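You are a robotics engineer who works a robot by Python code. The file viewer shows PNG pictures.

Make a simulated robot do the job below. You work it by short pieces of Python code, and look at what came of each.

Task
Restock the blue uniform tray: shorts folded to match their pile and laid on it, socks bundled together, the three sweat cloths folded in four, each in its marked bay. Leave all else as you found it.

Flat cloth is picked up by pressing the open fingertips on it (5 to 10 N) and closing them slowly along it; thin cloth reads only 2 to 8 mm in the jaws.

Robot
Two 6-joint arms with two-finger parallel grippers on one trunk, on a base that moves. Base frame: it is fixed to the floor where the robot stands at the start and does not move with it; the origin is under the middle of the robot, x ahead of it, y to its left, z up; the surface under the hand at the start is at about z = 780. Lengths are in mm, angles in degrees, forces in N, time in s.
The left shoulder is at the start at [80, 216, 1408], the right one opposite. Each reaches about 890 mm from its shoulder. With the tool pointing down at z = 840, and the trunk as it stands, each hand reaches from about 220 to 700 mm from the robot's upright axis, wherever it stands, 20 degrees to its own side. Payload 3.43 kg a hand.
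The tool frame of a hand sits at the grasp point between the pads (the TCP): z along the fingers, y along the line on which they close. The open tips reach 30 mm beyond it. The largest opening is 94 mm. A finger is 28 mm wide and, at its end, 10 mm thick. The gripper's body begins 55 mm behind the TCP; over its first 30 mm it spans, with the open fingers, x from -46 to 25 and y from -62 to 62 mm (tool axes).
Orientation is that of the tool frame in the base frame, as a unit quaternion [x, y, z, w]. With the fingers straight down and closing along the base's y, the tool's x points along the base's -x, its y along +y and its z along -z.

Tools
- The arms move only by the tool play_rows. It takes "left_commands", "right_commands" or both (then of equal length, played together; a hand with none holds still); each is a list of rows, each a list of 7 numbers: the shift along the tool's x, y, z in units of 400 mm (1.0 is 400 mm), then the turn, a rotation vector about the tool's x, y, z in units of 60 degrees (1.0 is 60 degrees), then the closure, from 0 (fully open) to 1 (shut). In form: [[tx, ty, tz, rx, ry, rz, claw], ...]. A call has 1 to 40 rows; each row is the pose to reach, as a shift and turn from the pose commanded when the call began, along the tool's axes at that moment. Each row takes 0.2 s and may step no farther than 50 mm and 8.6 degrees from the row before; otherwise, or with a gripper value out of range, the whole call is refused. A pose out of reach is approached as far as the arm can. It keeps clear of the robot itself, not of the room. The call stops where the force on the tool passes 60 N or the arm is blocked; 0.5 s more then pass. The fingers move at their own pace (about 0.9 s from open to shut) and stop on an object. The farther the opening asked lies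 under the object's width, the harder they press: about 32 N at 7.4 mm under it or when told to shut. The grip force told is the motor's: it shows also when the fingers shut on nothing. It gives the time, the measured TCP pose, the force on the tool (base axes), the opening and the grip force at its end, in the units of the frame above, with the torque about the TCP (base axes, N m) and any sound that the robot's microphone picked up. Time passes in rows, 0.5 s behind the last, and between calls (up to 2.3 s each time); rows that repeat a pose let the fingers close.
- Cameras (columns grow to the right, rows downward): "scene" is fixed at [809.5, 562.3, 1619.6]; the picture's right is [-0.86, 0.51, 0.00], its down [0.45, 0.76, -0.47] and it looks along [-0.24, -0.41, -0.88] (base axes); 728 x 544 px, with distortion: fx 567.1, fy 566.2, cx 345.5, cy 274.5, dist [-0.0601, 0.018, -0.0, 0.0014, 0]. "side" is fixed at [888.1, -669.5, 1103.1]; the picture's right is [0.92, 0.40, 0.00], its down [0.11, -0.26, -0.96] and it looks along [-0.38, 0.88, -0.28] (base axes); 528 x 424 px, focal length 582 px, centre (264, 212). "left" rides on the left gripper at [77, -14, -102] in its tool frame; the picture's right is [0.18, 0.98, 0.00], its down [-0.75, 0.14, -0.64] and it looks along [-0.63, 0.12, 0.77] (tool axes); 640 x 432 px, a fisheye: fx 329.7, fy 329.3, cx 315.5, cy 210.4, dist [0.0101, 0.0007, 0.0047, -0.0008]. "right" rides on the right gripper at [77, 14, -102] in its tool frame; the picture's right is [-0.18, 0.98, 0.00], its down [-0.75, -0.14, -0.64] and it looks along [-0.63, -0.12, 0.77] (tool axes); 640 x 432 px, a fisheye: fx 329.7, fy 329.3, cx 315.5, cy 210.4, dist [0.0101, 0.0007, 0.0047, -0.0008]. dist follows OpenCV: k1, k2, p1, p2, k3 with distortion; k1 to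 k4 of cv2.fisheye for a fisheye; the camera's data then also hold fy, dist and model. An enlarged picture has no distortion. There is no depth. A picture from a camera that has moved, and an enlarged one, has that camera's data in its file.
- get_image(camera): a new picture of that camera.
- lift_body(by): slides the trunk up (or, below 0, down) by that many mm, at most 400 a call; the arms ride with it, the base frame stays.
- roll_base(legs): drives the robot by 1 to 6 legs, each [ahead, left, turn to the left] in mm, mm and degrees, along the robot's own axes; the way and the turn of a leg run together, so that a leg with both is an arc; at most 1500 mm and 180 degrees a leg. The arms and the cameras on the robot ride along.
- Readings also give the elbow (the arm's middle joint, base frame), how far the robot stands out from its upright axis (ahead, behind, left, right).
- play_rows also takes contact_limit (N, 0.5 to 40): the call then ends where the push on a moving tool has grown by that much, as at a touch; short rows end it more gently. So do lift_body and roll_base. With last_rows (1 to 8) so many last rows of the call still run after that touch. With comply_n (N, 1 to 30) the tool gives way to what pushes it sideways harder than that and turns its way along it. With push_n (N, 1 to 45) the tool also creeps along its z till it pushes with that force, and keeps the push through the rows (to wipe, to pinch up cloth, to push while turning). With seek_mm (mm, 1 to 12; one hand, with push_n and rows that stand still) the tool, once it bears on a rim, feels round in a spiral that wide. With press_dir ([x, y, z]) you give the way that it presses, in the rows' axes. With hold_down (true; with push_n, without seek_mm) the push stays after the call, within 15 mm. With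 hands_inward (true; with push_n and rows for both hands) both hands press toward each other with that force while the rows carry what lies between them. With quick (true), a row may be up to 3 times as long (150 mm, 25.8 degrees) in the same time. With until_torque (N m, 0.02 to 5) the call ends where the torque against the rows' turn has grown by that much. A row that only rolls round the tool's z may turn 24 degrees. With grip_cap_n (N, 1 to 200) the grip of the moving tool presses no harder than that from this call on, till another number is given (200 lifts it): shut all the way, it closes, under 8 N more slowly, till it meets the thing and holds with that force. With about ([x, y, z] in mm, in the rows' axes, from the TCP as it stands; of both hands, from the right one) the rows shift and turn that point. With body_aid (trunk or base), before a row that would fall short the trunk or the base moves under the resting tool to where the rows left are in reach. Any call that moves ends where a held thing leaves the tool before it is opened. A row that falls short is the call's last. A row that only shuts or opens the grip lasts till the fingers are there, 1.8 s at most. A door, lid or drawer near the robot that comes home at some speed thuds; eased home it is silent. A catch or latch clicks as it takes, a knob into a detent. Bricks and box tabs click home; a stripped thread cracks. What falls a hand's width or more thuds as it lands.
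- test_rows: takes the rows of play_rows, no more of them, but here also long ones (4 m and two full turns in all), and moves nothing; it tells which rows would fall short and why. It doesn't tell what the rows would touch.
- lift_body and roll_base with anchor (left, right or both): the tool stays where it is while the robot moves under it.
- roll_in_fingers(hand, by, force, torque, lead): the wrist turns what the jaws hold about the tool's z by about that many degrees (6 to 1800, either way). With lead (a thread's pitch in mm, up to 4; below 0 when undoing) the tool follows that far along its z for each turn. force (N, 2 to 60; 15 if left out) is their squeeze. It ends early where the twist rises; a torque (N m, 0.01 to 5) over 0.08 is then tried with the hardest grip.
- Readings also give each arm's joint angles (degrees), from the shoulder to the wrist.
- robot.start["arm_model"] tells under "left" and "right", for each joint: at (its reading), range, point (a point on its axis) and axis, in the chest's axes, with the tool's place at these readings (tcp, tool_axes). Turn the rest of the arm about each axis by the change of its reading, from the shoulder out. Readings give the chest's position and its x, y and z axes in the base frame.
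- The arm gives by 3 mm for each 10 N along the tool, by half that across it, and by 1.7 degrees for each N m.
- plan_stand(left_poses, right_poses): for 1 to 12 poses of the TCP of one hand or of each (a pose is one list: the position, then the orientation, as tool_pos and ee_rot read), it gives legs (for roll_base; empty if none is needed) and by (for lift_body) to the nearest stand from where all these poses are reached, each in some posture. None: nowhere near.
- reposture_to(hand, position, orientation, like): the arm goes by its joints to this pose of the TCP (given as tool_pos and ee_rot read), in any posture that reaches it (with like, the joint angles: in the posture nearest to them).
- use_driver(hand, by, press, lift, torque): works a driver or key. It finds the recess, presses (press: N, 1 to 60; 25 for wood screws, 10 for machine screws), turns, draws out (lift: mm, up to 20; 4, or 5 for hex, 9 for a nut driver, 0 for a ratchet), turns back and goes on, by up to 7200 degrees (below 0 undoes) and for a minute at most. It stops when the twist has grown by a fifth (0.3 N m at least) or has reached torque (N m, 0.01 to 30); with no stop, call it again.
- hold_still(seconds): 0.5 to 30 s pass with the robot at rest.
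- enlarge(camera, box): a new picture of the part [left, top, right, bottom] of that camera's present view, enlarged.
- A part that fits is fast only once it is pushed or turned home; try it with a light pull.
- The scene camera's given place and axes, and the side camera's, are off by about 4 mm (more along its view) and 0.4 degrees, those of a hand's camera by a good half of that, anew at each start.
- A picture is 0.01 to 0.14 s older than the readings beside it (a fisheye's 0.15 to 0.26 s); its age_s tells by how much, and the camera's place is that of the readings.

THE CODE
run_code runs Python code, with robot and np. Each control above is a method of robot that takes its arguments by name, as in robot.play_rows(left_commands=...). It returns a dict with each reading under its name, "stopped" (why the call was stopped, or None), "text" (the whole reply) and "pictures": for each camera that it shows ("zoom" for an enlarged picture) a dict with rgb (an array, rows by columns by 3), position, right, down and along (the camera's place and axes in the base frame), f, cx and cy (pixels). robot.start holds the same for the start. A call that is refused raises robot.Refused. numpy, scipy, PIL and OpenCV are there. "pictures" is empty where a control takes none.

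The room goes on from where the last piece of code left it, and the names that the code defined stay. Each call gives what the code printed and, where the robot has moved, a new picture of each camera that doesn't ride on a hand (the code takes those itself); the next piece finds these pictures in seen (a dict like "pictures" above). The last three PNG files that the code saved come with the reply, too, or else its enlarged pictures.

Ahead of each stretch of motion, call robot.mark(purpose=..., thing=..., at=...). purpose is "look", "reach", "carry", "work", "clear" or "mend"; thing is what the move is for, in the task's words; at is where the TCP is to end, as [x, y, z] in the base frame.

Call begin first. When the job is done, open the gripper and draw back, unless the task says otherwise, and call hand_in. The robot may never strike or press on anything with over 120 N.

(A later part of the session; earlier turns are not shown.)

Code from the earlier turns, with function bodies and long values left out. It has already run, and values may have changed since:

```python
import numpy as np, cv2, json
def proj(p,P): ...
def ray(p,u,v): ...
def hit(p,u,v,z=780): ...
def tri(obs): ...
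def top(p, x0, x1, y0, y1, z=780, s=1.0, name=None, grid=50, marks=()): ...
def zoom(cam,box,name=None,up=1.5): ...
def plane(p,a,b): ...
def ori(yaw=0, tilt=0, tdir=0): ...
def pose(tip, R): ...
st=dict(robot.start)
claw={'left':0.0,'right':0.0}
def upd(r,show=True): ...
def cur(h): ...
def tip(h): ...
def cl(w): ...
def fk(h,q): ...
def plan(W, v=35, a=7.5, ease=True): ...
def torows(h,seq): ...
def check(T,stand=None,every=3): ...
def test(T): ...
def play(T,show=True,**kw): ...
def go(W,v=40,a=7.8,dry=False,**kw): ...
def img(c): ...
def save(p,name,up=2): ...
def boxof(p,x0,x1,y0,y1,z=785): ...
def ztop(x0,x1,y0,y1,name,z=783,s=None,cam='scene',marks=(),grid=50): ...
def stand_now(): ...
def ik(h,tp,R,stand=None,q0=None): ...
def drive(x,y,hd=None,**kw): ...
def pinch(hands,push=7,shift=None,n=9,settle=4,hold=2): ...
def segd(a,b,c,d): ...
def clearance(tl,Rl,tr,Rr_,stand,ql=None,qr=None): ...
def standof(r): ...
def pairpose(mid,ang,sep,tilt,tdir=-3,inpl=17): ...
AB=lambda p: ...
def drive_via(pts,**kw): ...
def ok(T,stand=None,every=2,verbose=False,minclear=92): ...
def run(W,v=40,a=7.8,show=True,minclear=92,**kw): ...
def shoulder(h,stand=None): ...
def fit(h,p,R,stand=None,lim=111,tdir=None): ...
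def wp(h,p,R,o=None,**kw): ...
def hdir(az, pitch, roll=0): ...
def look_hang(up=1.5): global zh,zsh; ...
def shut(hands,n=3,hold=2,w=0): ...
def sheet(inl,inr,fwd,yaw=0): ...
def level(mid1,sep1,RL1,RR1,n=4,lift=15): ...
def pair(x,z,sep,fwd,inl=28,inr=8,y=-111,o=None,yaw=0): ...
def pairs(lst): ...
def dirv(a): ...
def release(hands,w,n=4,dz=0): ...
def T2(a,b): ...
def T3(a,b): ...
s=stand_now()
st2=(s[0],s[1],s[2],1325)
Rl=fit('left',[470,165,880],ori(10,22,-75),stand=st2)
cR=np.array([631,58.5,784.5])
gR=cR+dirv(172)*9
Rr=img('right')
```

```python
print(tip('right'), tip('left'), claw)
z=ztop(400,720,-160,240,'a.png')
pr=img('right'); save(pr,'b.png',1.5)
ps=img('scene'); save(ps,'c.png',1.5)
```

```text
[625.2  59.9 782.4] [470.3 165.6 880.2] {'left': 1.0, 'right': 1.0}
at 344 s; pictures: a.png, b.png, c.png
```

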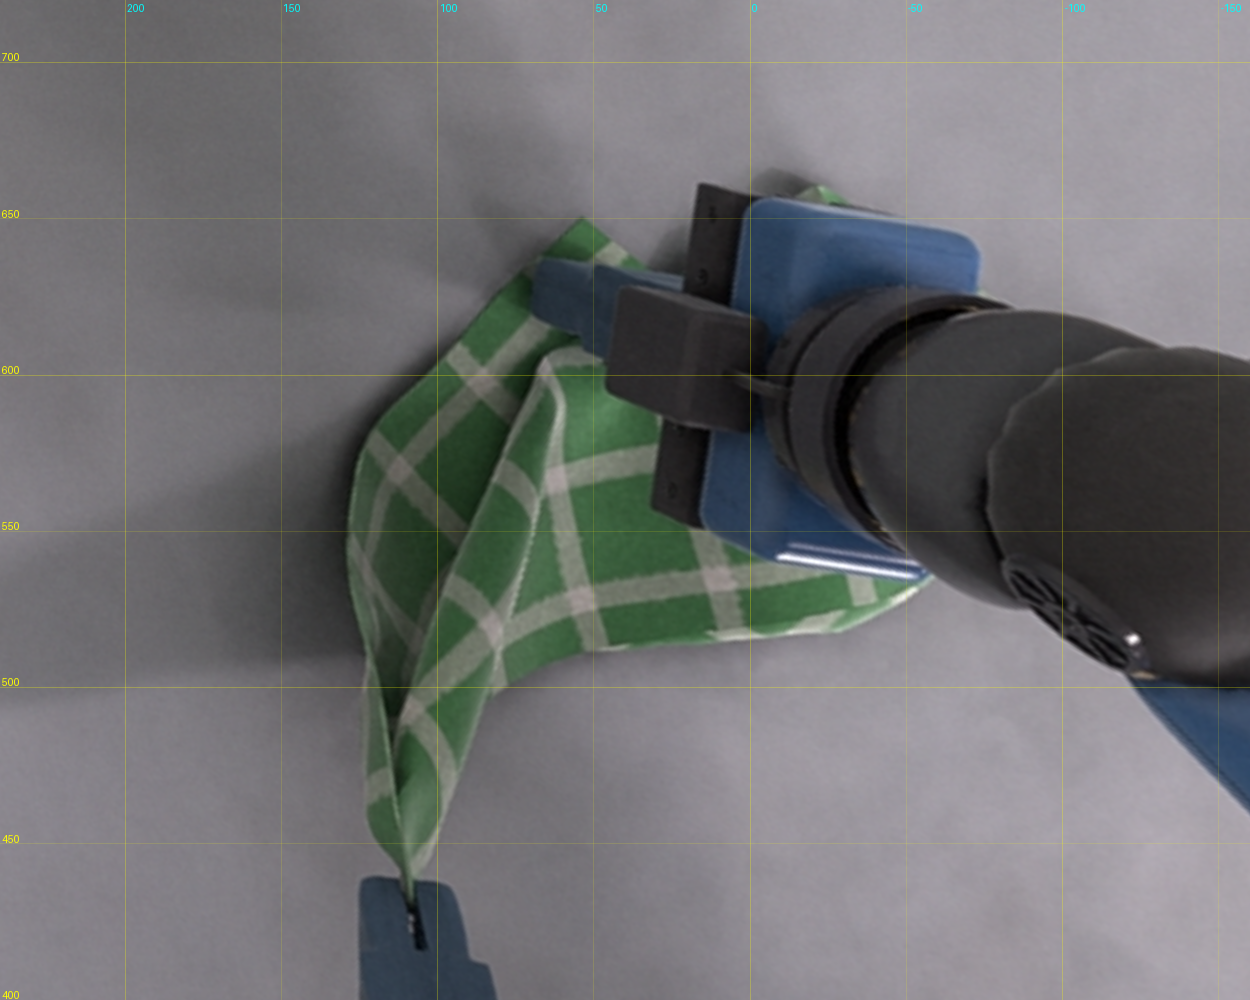

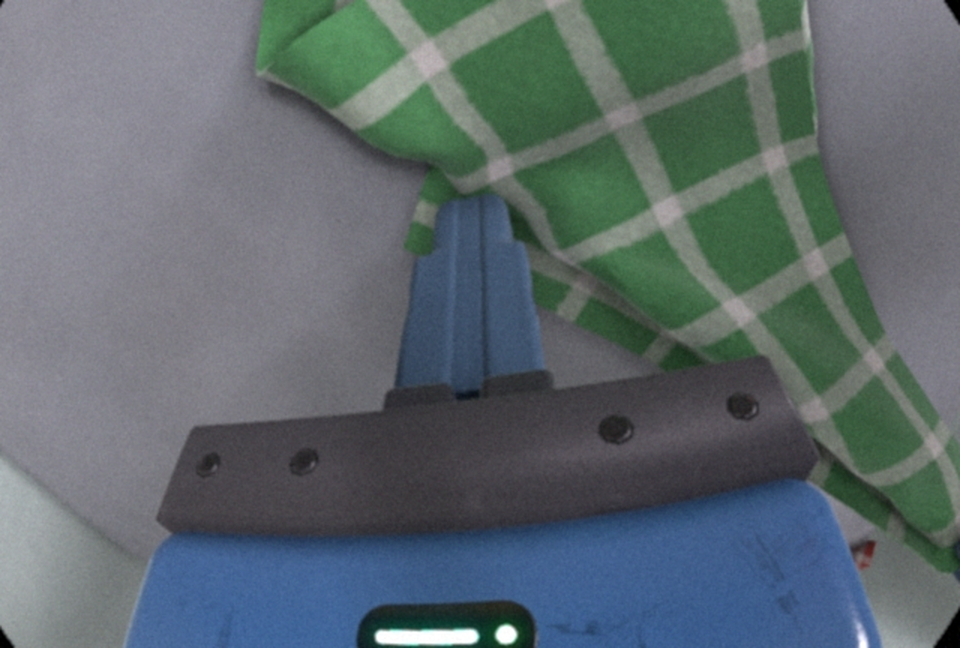

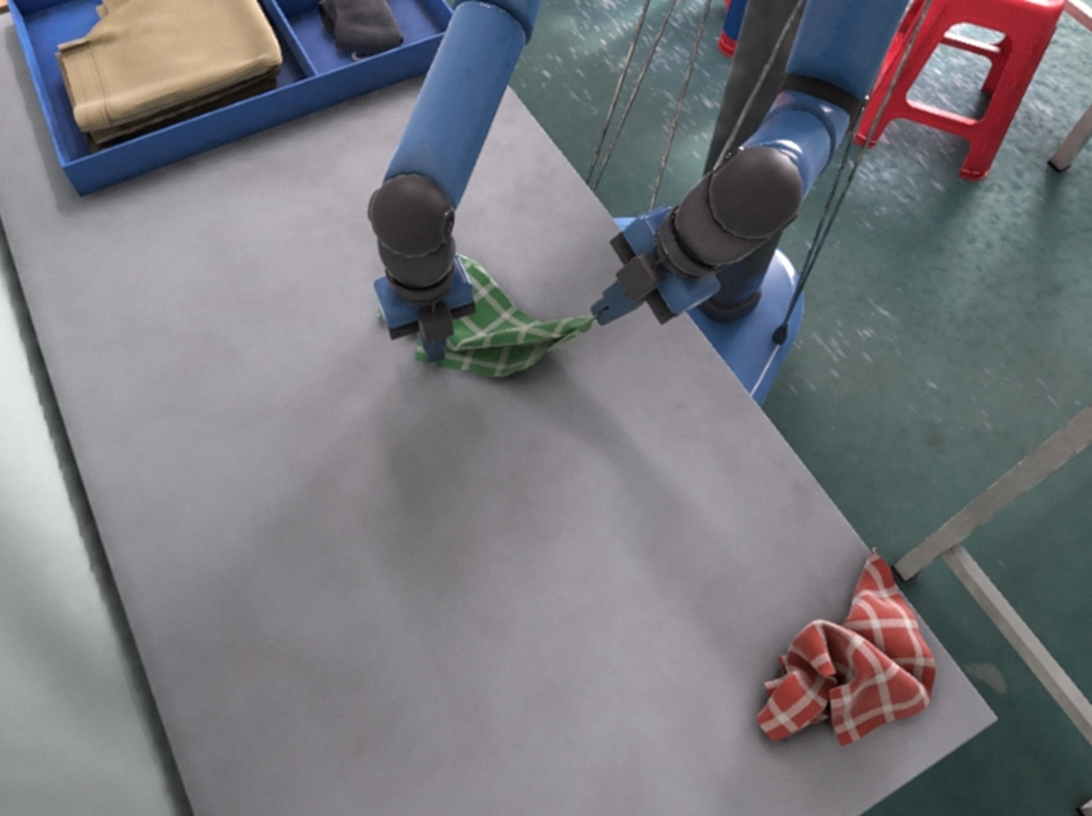

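```python
p,R=cur('left'); print(R.as_matrix().round(2))
W={'left':[wp('left',(417,143,838),R)]}
T=plan(W,14,7.8); print(ok(T), len(T['left']))
robot.mark(purpose='mend',thing='green sweat cloth',at=[417,143,868])
r=run(W,v=14)
z=ztop(400,720,-160,240,'a.png')
pr=img('right'); save(pr,'b.png',1.5)
```

```text
[[-0.9 -0.1  0.3]
 [-0.2  0.9 -0.3]
 [-0.3 -0.3 -0.9]]
True 7
t 345.6 stopped: None | base [79.3, -112.3, -0.7] chest z 1324.5
   left tip [442.7 154.  858.4] F [0.9, -0.3, 0.5] w 1.8 g 31.5 q [33.3, -16.7, 0.0, 131.5, 27.8, -105.4, -16.2]
   right tip [625.3  59.9 782.4] F [-2.7, -0.3, 6.8] w 0.0 g 25.2 q [-40.5, 52.7, 0.0, 22.5, 0.1, -75.5, -41.7]
at 346 s; pictures: scene, side, a.png, b.png
```

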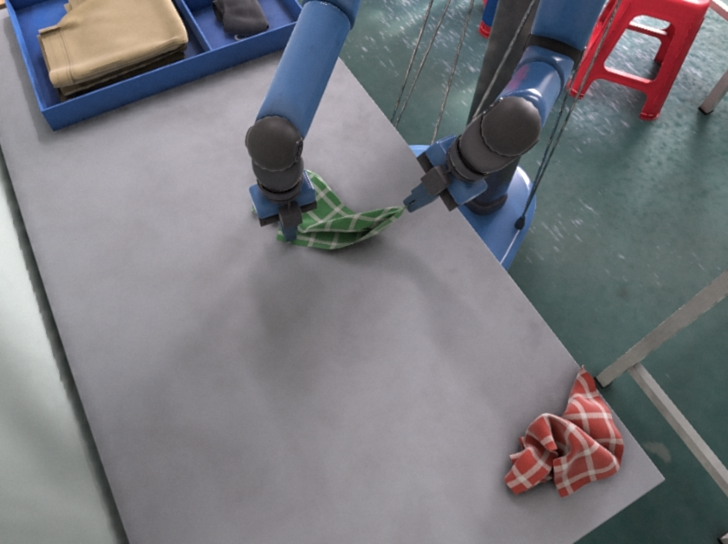

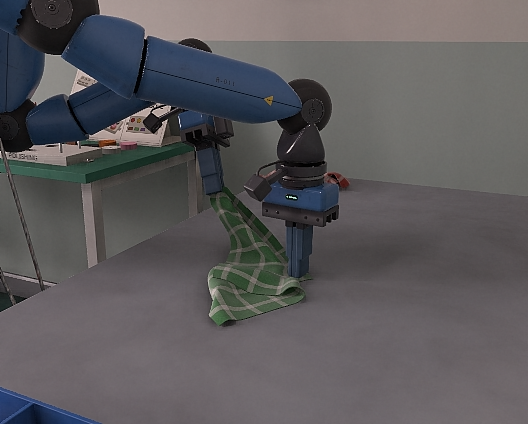

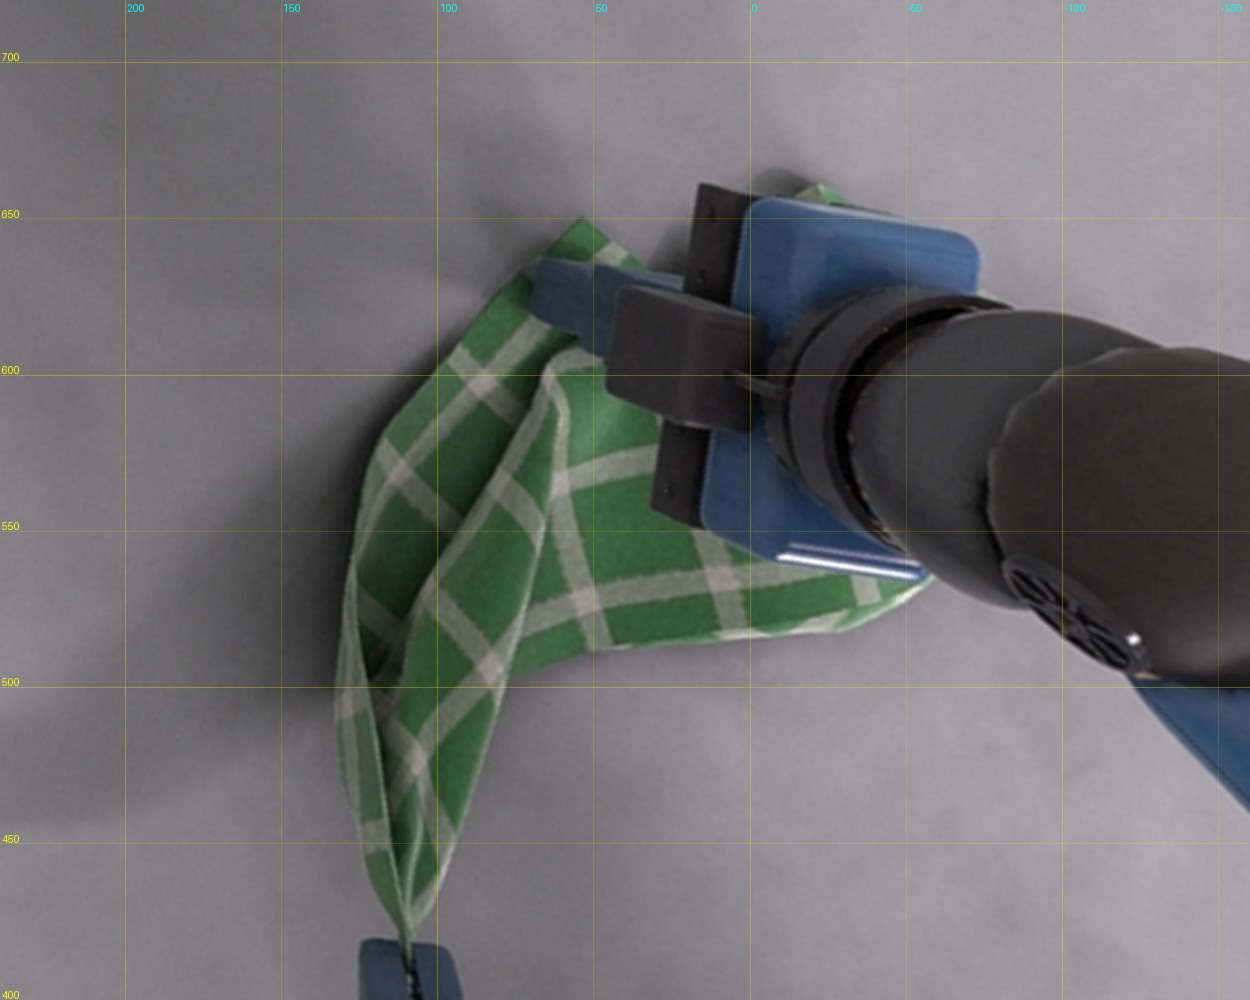

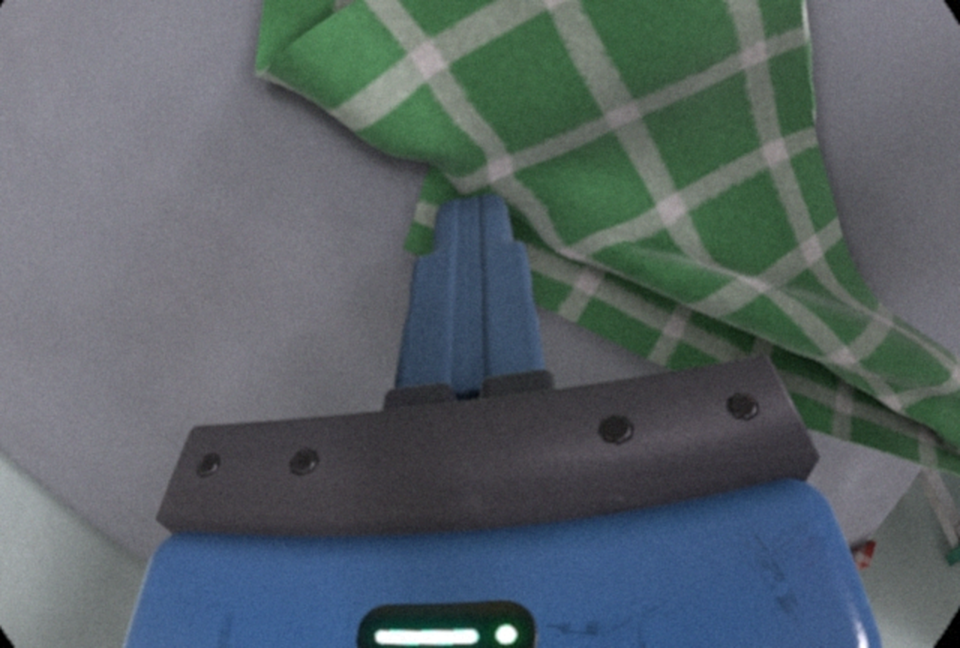

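```python
print(r['text'])
zoom('right',[230,60,430,200],'a.png',1.5)
zoom('side',[190,180,350,330],'b.png',1.5)
pr=img('right'); top(pr,540,700,-60,130,z=784,s=5,name='c.png',grid=20)
```

```text
time_s: 345.6
left_tool_pos: [432.5, 163.4, 885.0]
left_ee_rot: [-0.057, 0.969, -0.172, 0.166]
left_ft_force: [0.9, -0.3, 0.5]
left_torque: [0.24, 0.24, 0.04]
left_width: 1.8
left_grip_force: 31.5
left_joint angles: [33.3, -16.7, 0.0, 131.5, 27.8, -105.4, -16.2]
left_elbow: [107.0, 64.0, 967.0]
left hand out of reach, approached as far as the arm can: row 4 (row 4: the arm would meet the robot's body; short by 6.0 mm and 0.0 degrees)
right_tool_pos: [625.4, 59.9, 812.4]
right_ee_rot: [-0.654, 0.756, 0.001, -0.002]
right_ft_force: [-2.7, -0.3, 6.8]
right_torque: [0.26, 0.02, 0.15]
right_width: 0.0
right_grip_force: 25.2
right_joint angles: [-40.5, 52.7, 0.0, 22.5, 0.1, -75.5, -41.7]
right_elbow: [399.0, -131.0, 1134.0]
left joints allow a turn about the tool's z of: [150.0, -180.0]
trunk travel left (down, up): [-656.0, 184.0]
robot x, y, heading: [79.3, -112.3, -0.7]
stands out: [600.0, 380.0, 400.0, 370.0]
chest position: [82.2, -113.8, 1324.5]
chest axes: [[0.9999, -0.0106, 0.0006], [0.0106, 0.9999, 0.0], [-0.0006, 0.0, 1.0]]
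at 346 s; pictures: a.png, b.png, c.png
```

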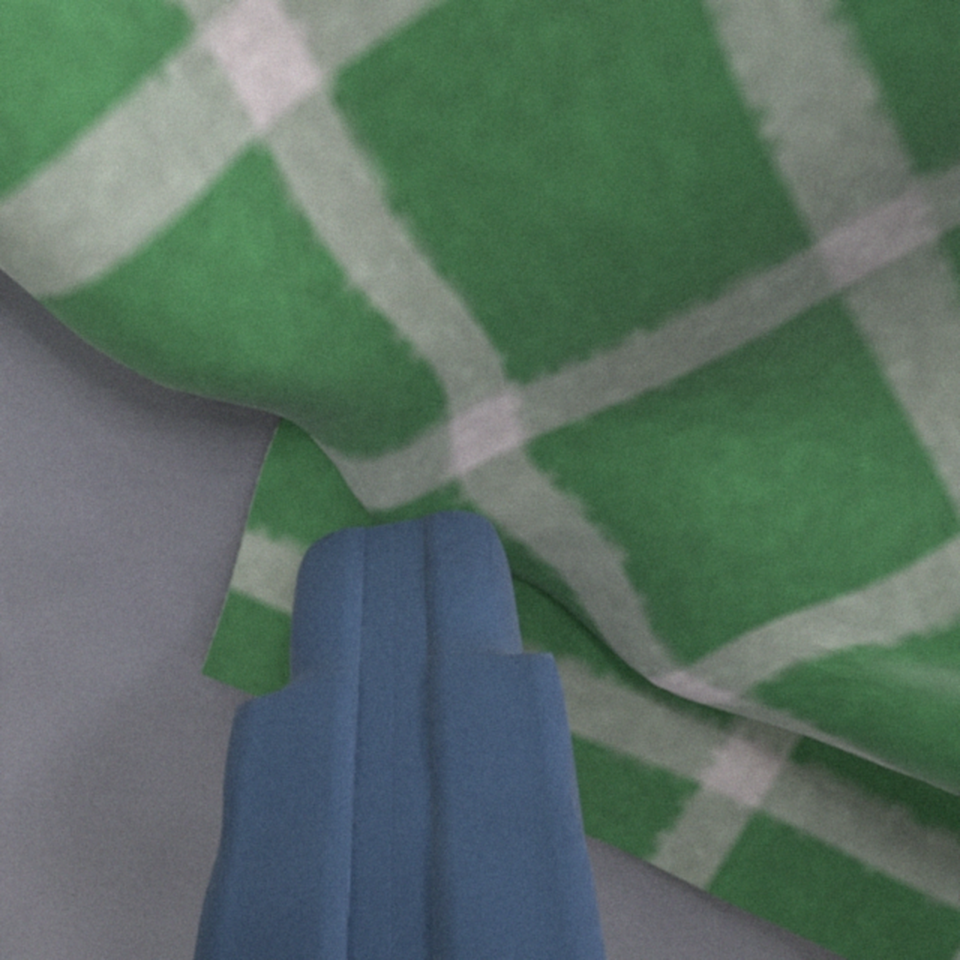

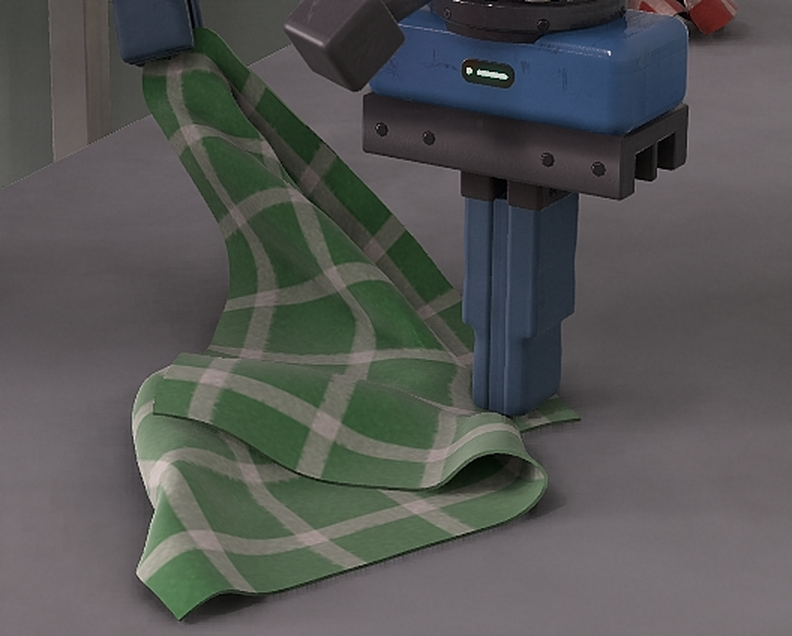

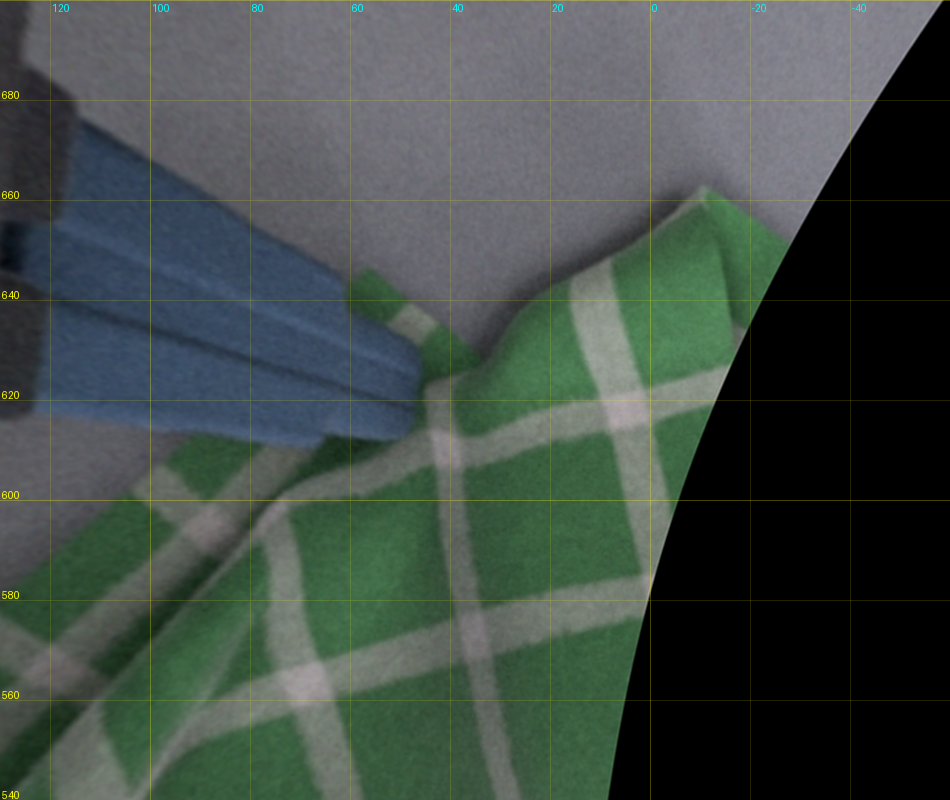

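```python
for z in (795,784,779):
    for c in ((630,58),(634,60)):
        q,e,_=ik('right',(*c,z),ori(115),None,np.array(st['right_joint angles'])); print(c,z,q.round(1),round(e,2))
print(robot.test_rows(right_commands=torows('right',[(np.array([633,59,810.]),ori(115),1.0)]))['text'])
```

```text
(630, 58) 795 [-40.1  50.9   0.   28.4   0.  -79.4 -75.5] 0.0
(634, 60) 795 [-40.1  53.8   0.   22.6   0.  -76.4 -75.6] 0.0
(630, 58) 784 [-40.1  53.7   0.   20.6   0.  -74.4 -75.5] 0.0
(634, 60) 784 [-40.1  57.7   0.   12.5   0.  -70.  -75.6] 1.86
(630, 58) 779 [-40.1  57.1   0.   12.5   0.  -69.6 -75.5] 0.46
(634, 60) 779 [-40.1  57.3   0.   12.5   0.  -69.4 -75.6] 3.78
every row is in reach
at 346 s; pictures: scene, side
```

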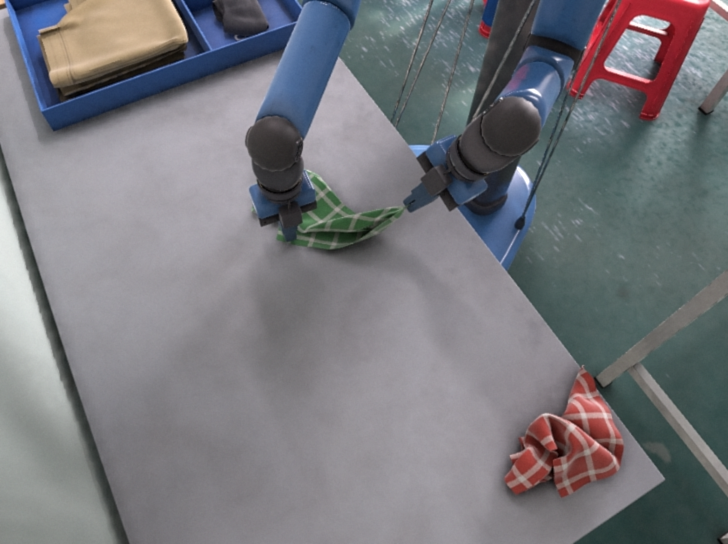

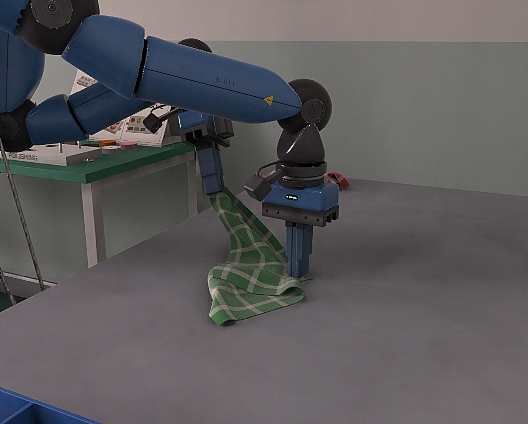

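```python
robot.mark(purpose='mend',thing='green sweat cloth',at=[633,60,836])
r=run({'right':[((625.5,60,797),ori(84),None),((633,60,830),ori(115),None)]},v=20,show=False)
r=robot.lift_body(by=-24); upd(r)
pr=img('right'); top(pr,540,700,-60,130,z=783,s=5,name='c.png',grid=20)
z=ztop(540,700,-60,130,'a.png',s=5,grid=20)
zoom('side',[190,180,350,330],'b.png',1.5);
```

```text
t 347.5 stopped: None | base [79.3, -112.3, -0.7] chest z 1300.9
   left tip [443.2 154.2 835.5] F [2.2, 1.2, 2.0] w 1.8 g 32.0 q [33.3, -16.6, 0.0, 131.6, 27.8, -105.6, -16.1]
   right tip [627.3  58.5 791.4] F [-0.9, -1.0, 1.3] w 0.0 g 24.7 q [-40.4, 47.3, 0.0, 39.3, -0.1, -86.3, -54.3]
at 348 s; pictures: scene, side, c.png, a.png, b.png
```

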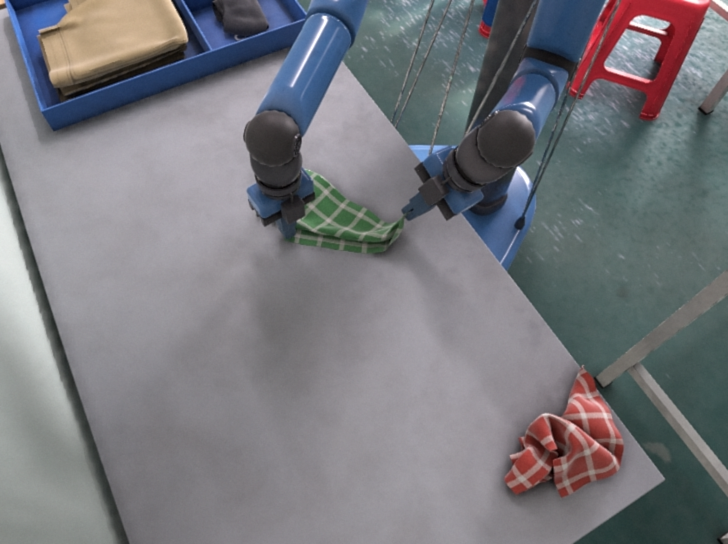

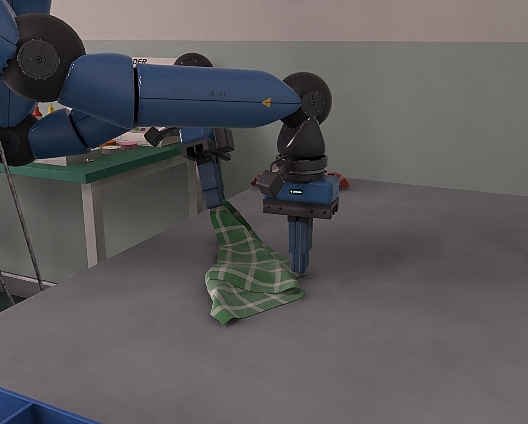

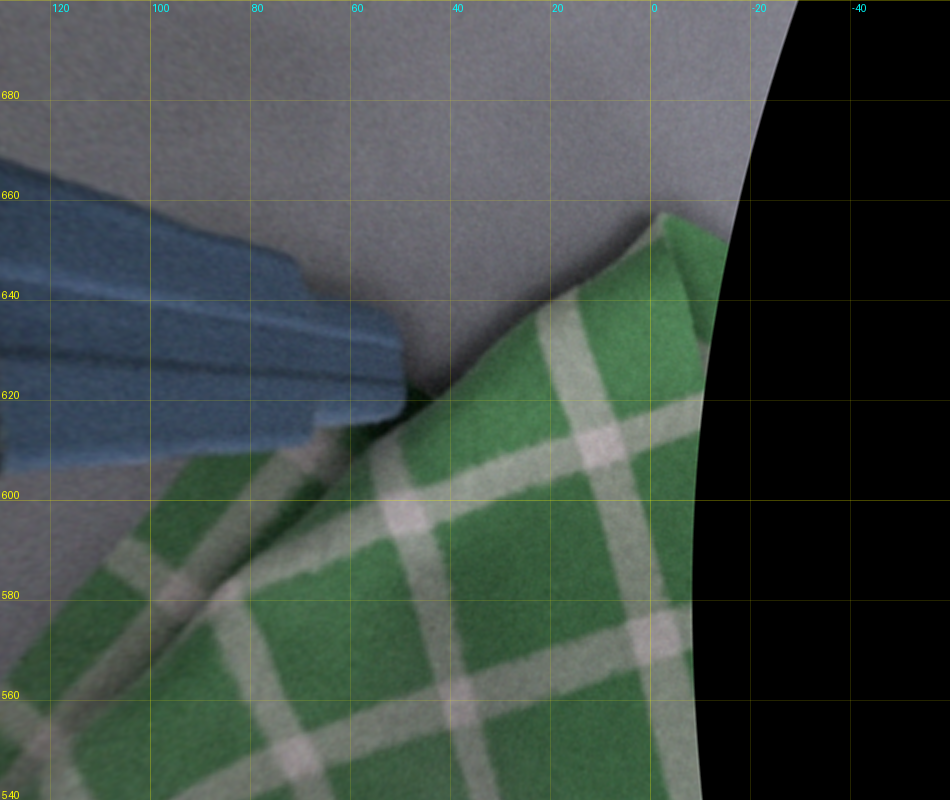

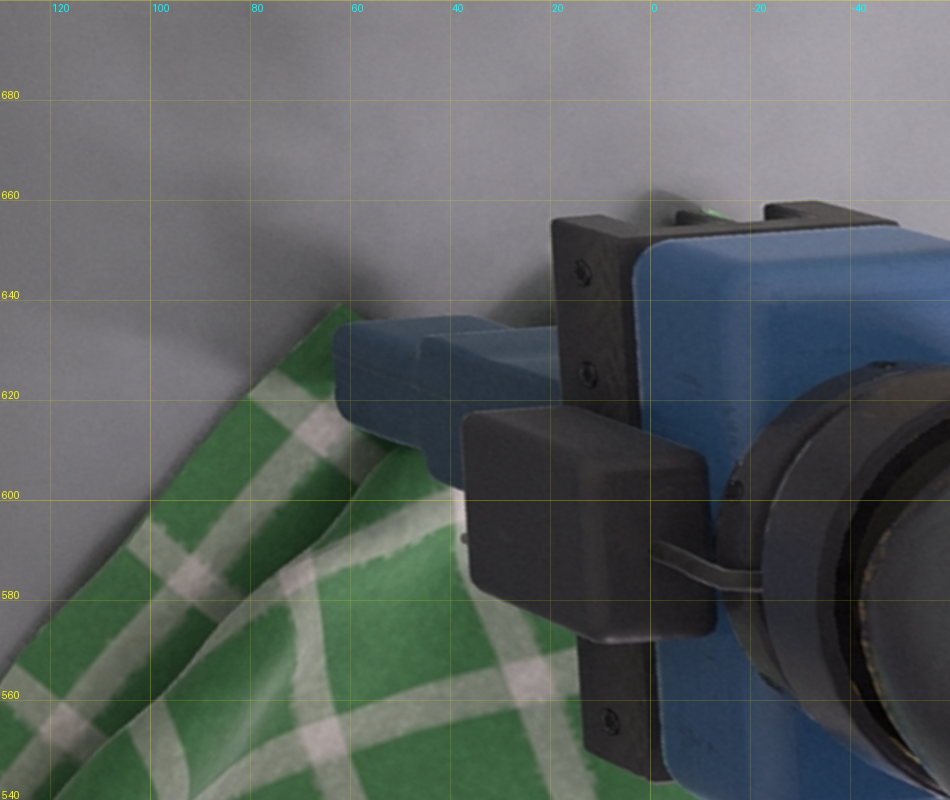

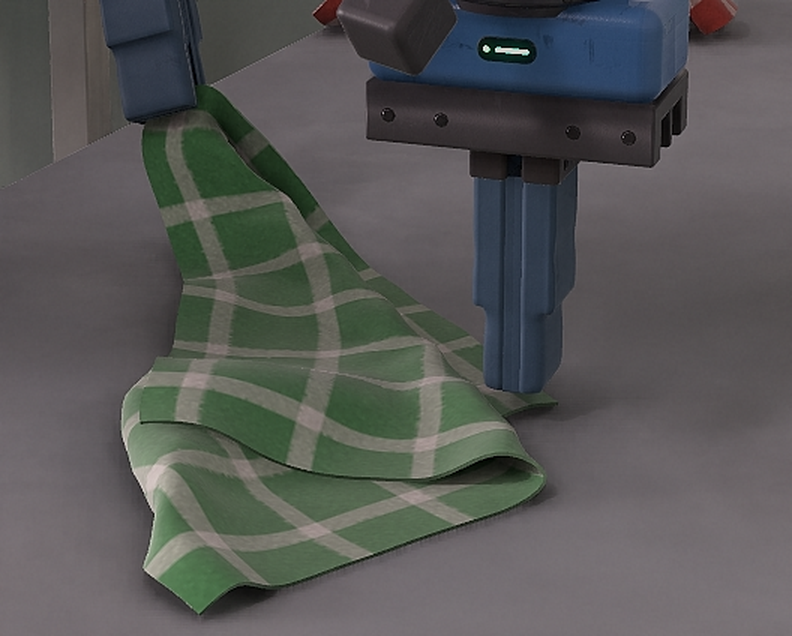

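```python
_upd0=upd
def upd(r,show=True):
    for l in r['text'].split('\n'):
        if 'out of reach' in l or 'short' in l or 'sound' in l.lower(): print('  !!',l)
    if r['stopped']: print('  !! stopped:',r['stopped'])
    return _upd0(r,show)
C=np.array([639,62.]); e=dirv(139)[:2]; n=dirv(229)[:2]
c0=C+16*e+8*n; c1=C+16*e+12*n
print(c0,c1)
robot.mark(purpose='mend',thing='green sweat cloth',at=[*c1,814])
r=run({'right':[((*(c0-1*n),793),ori(126),None),((*c0,784),ori(126),None)]},v=12)
print(r['text'])
```

```text
[621.7  66.5] [619.1  63.4]
t 349.4 stopped: None | base [79.3, -112.3, -0.7] chest z 1300.9
   left tip [443.5 154.2 834.2] F [0.7, 0.7, 2.1] w 1.8 g 31.8 q [33.3, -16.6, 0.0, 131.4, 27.7, -105.5, -16.2]
   right tip [622.2  66.6 783.4] F [-1.3, -1.4, 0.3] w 0.0 g 25.1 q [-41.3, 48.5, 0.0, 35.6, 0.1, -83.9, -85.5]
time_s: 349.4
left_tool_pos: [433.3, 163.6, 860.8]
left_ee_rot: [-0.057, 0.969, -0.172, 0.165]
left_ft_force: [0.7, 0.7, 2.1]
left_torque: [-0.02, 0.35, -0.06]
left_width: 1.8
left_grip_force: 31.8
left_joint angles: [33.3, -16.6, 0.0, 131.4, 27.7, -105.5, -16.2]
left_elbow: [108.0, 64.0, 943.0]
right_tool_pos: [622.1, 66.5, 813.4]
right_ee_rot: [0.892, -0.452, 0.0, -0.002]
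right_ft_force: [-1.3, -1.4, 0.3]
right_torque: [0.18, -0.1, -0.03]
right_width: 0.0
right_grip_force: 25.1
right_joint angles: [-41.3, 48.5, 0.0, 35.6, 0.1, -83.9, -85.5]
right_elbow: [385.0, -137.0, 1088.0]
right joints allow a turn about the tool's z of: [250.0, -80.0]
trunk travel left (down, up): [-632.0, 208.0]
robot x, y, heading: [79.3, -112.3, -0.7]
stands out: [590.0, 380.0, 410.0, 370.0]
chest position: [83.1, -113.7, 1300.9]
chest axes: [[0.9999, -0.0106, -0.0002], [0.0106, 0.9999, -0.0001], [0.0002, 0.0001, 1.0]]
at 349 s; pictures: scene, side
```

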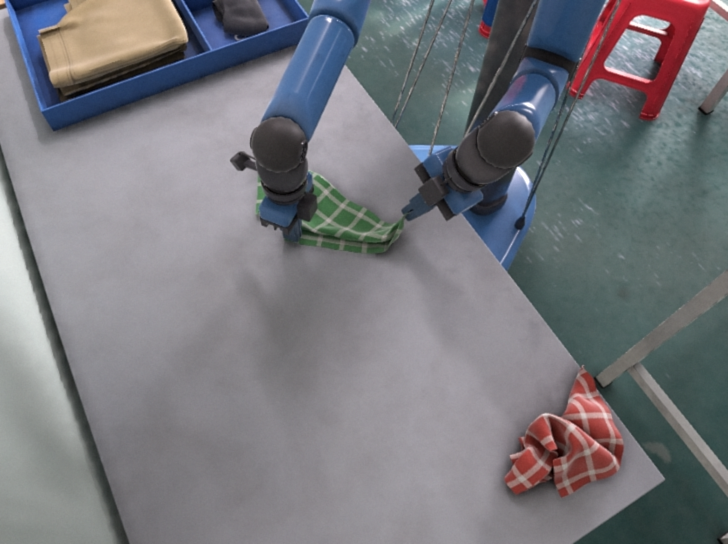

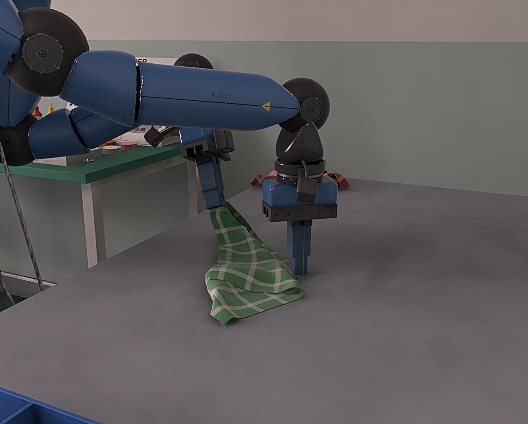

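```python
zoom('right',[230,60,430,200],'a.png',1.0)
p,R=cur('right'); d=np.r_[c1-c0,0.4]
T={'right':[(p+d*k/5,R,cl(50*k/5)) for k in range(1,6)]+[(p+d,R,cl(50))]}
r=play(T)
pr=img('right'); top(pr,540,700,-30,160,z=783,s=5,name='c.png',grid=20)
z=ztop(540,700,-30,160,'b.png',s=5,grid=20)
```

```text
t 351.1 stopped: None | base [79.3, -112.3, -0.7] chest z 1300.9
   left tip [443.5 154.2 834.2] F [0.9, 0.8, 2.2] w 1.8 g 31.9 q [33.3, -16.6, 0.0, 131.4, 27.7, -105.5, -16.2]
   right tip [619.8  63.6 783.5] F [-0.5, -0.6, 0.2] w 50.0 g 0.1 q [-41.2, 47.1, 0.0, 38.2, 0.1, -85.2, -85.6]
at 351 s; pictures: scene, side, a.png, c.png, b.png
```

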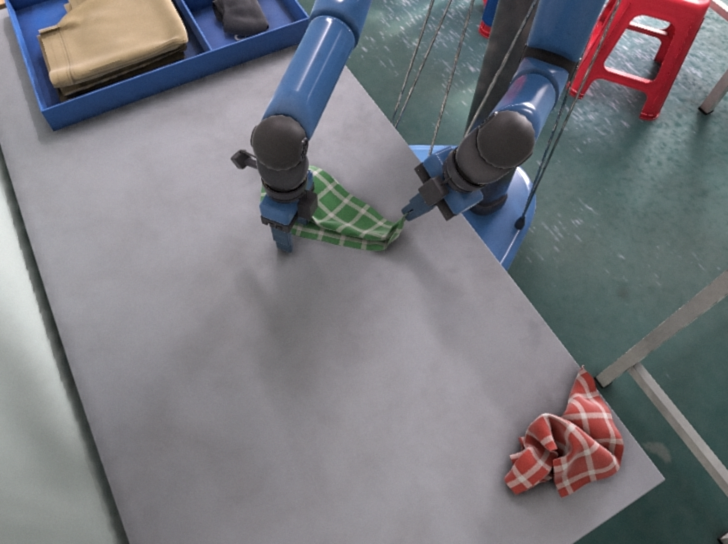

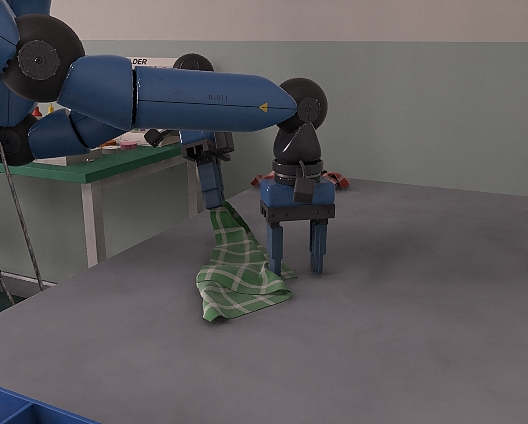

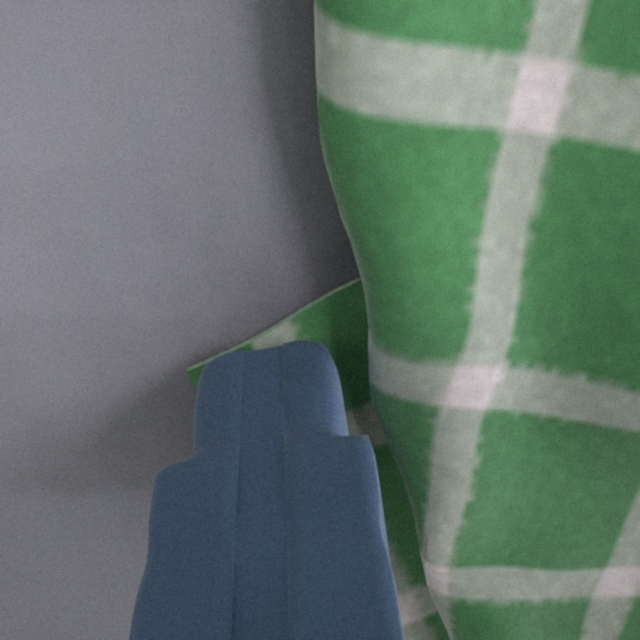

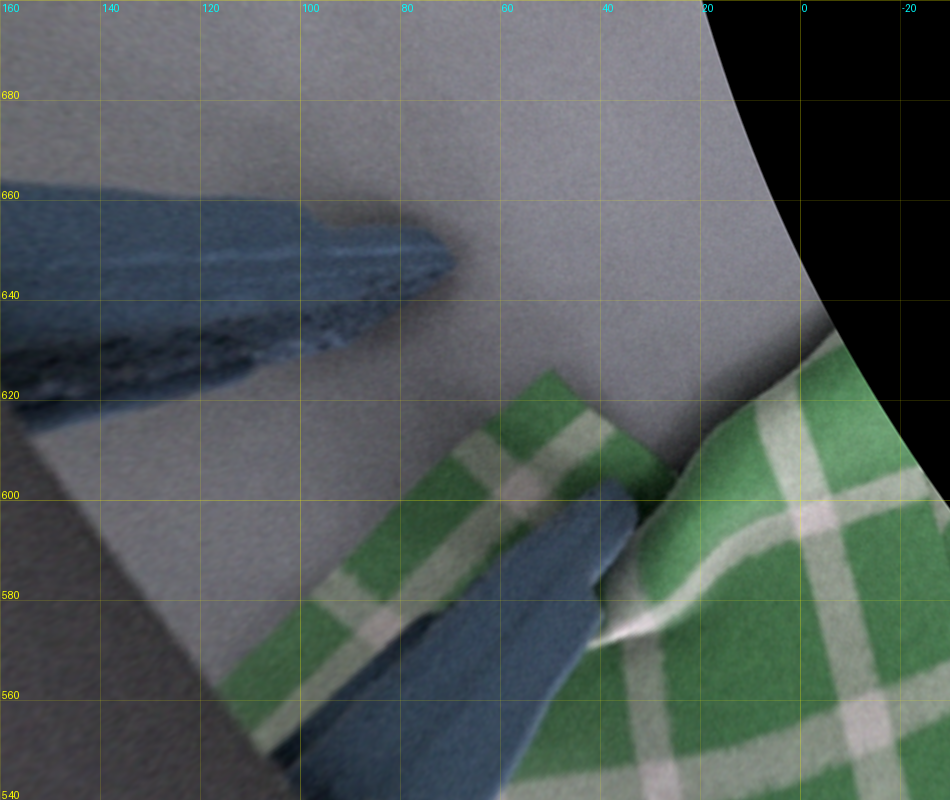

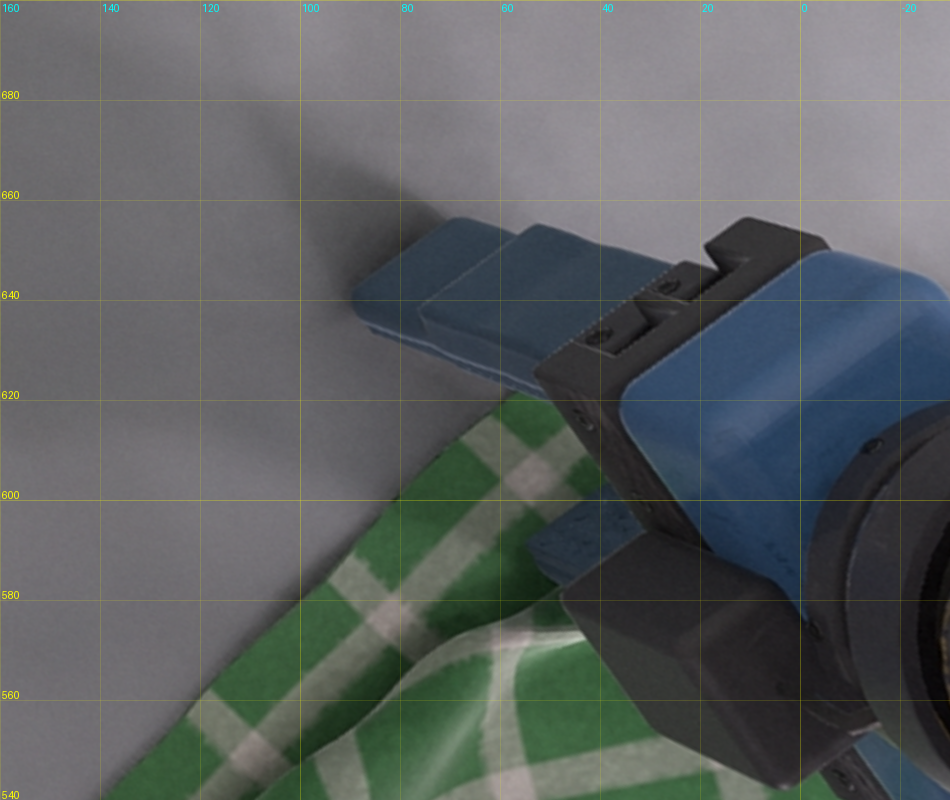

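```python
robot.mark(purpose='reach',thing='green sweat cloth',at=[612,58,811])
r=pinch(['right'],7,{'right':np.r_[dirv(216)[:2]*8,0]},n=10,settle=4,hold=2)
zoom('right',[230,60,430,200],'a.png',1.0)
zoom('side',[190,180,350,330],'b.png',1.5)
z=ztop(400,720,-160,240,'c.png')
```

```text
t 360.1 stopped: None | base [79.3, -112.3, -0.7] chest z 1300.9
   left tip [443.  154.2 834.4] F [0.4, 0.7, 1.2] w 1.8 g 32.3 q [33.3, -16.6, 0.0, 131.4, 27.7, -105.5, -16.2]
   right tip [613.6  59.8 781.7] F [0.6, 0.8, 7.0] w 3.8 g 5.0 q [-41.2, 45.0, 0.0, 41.9, 0.3, -86.7, -85.6]
at 360 s; pictures: scene, side, a.png, b.png, c.png
```

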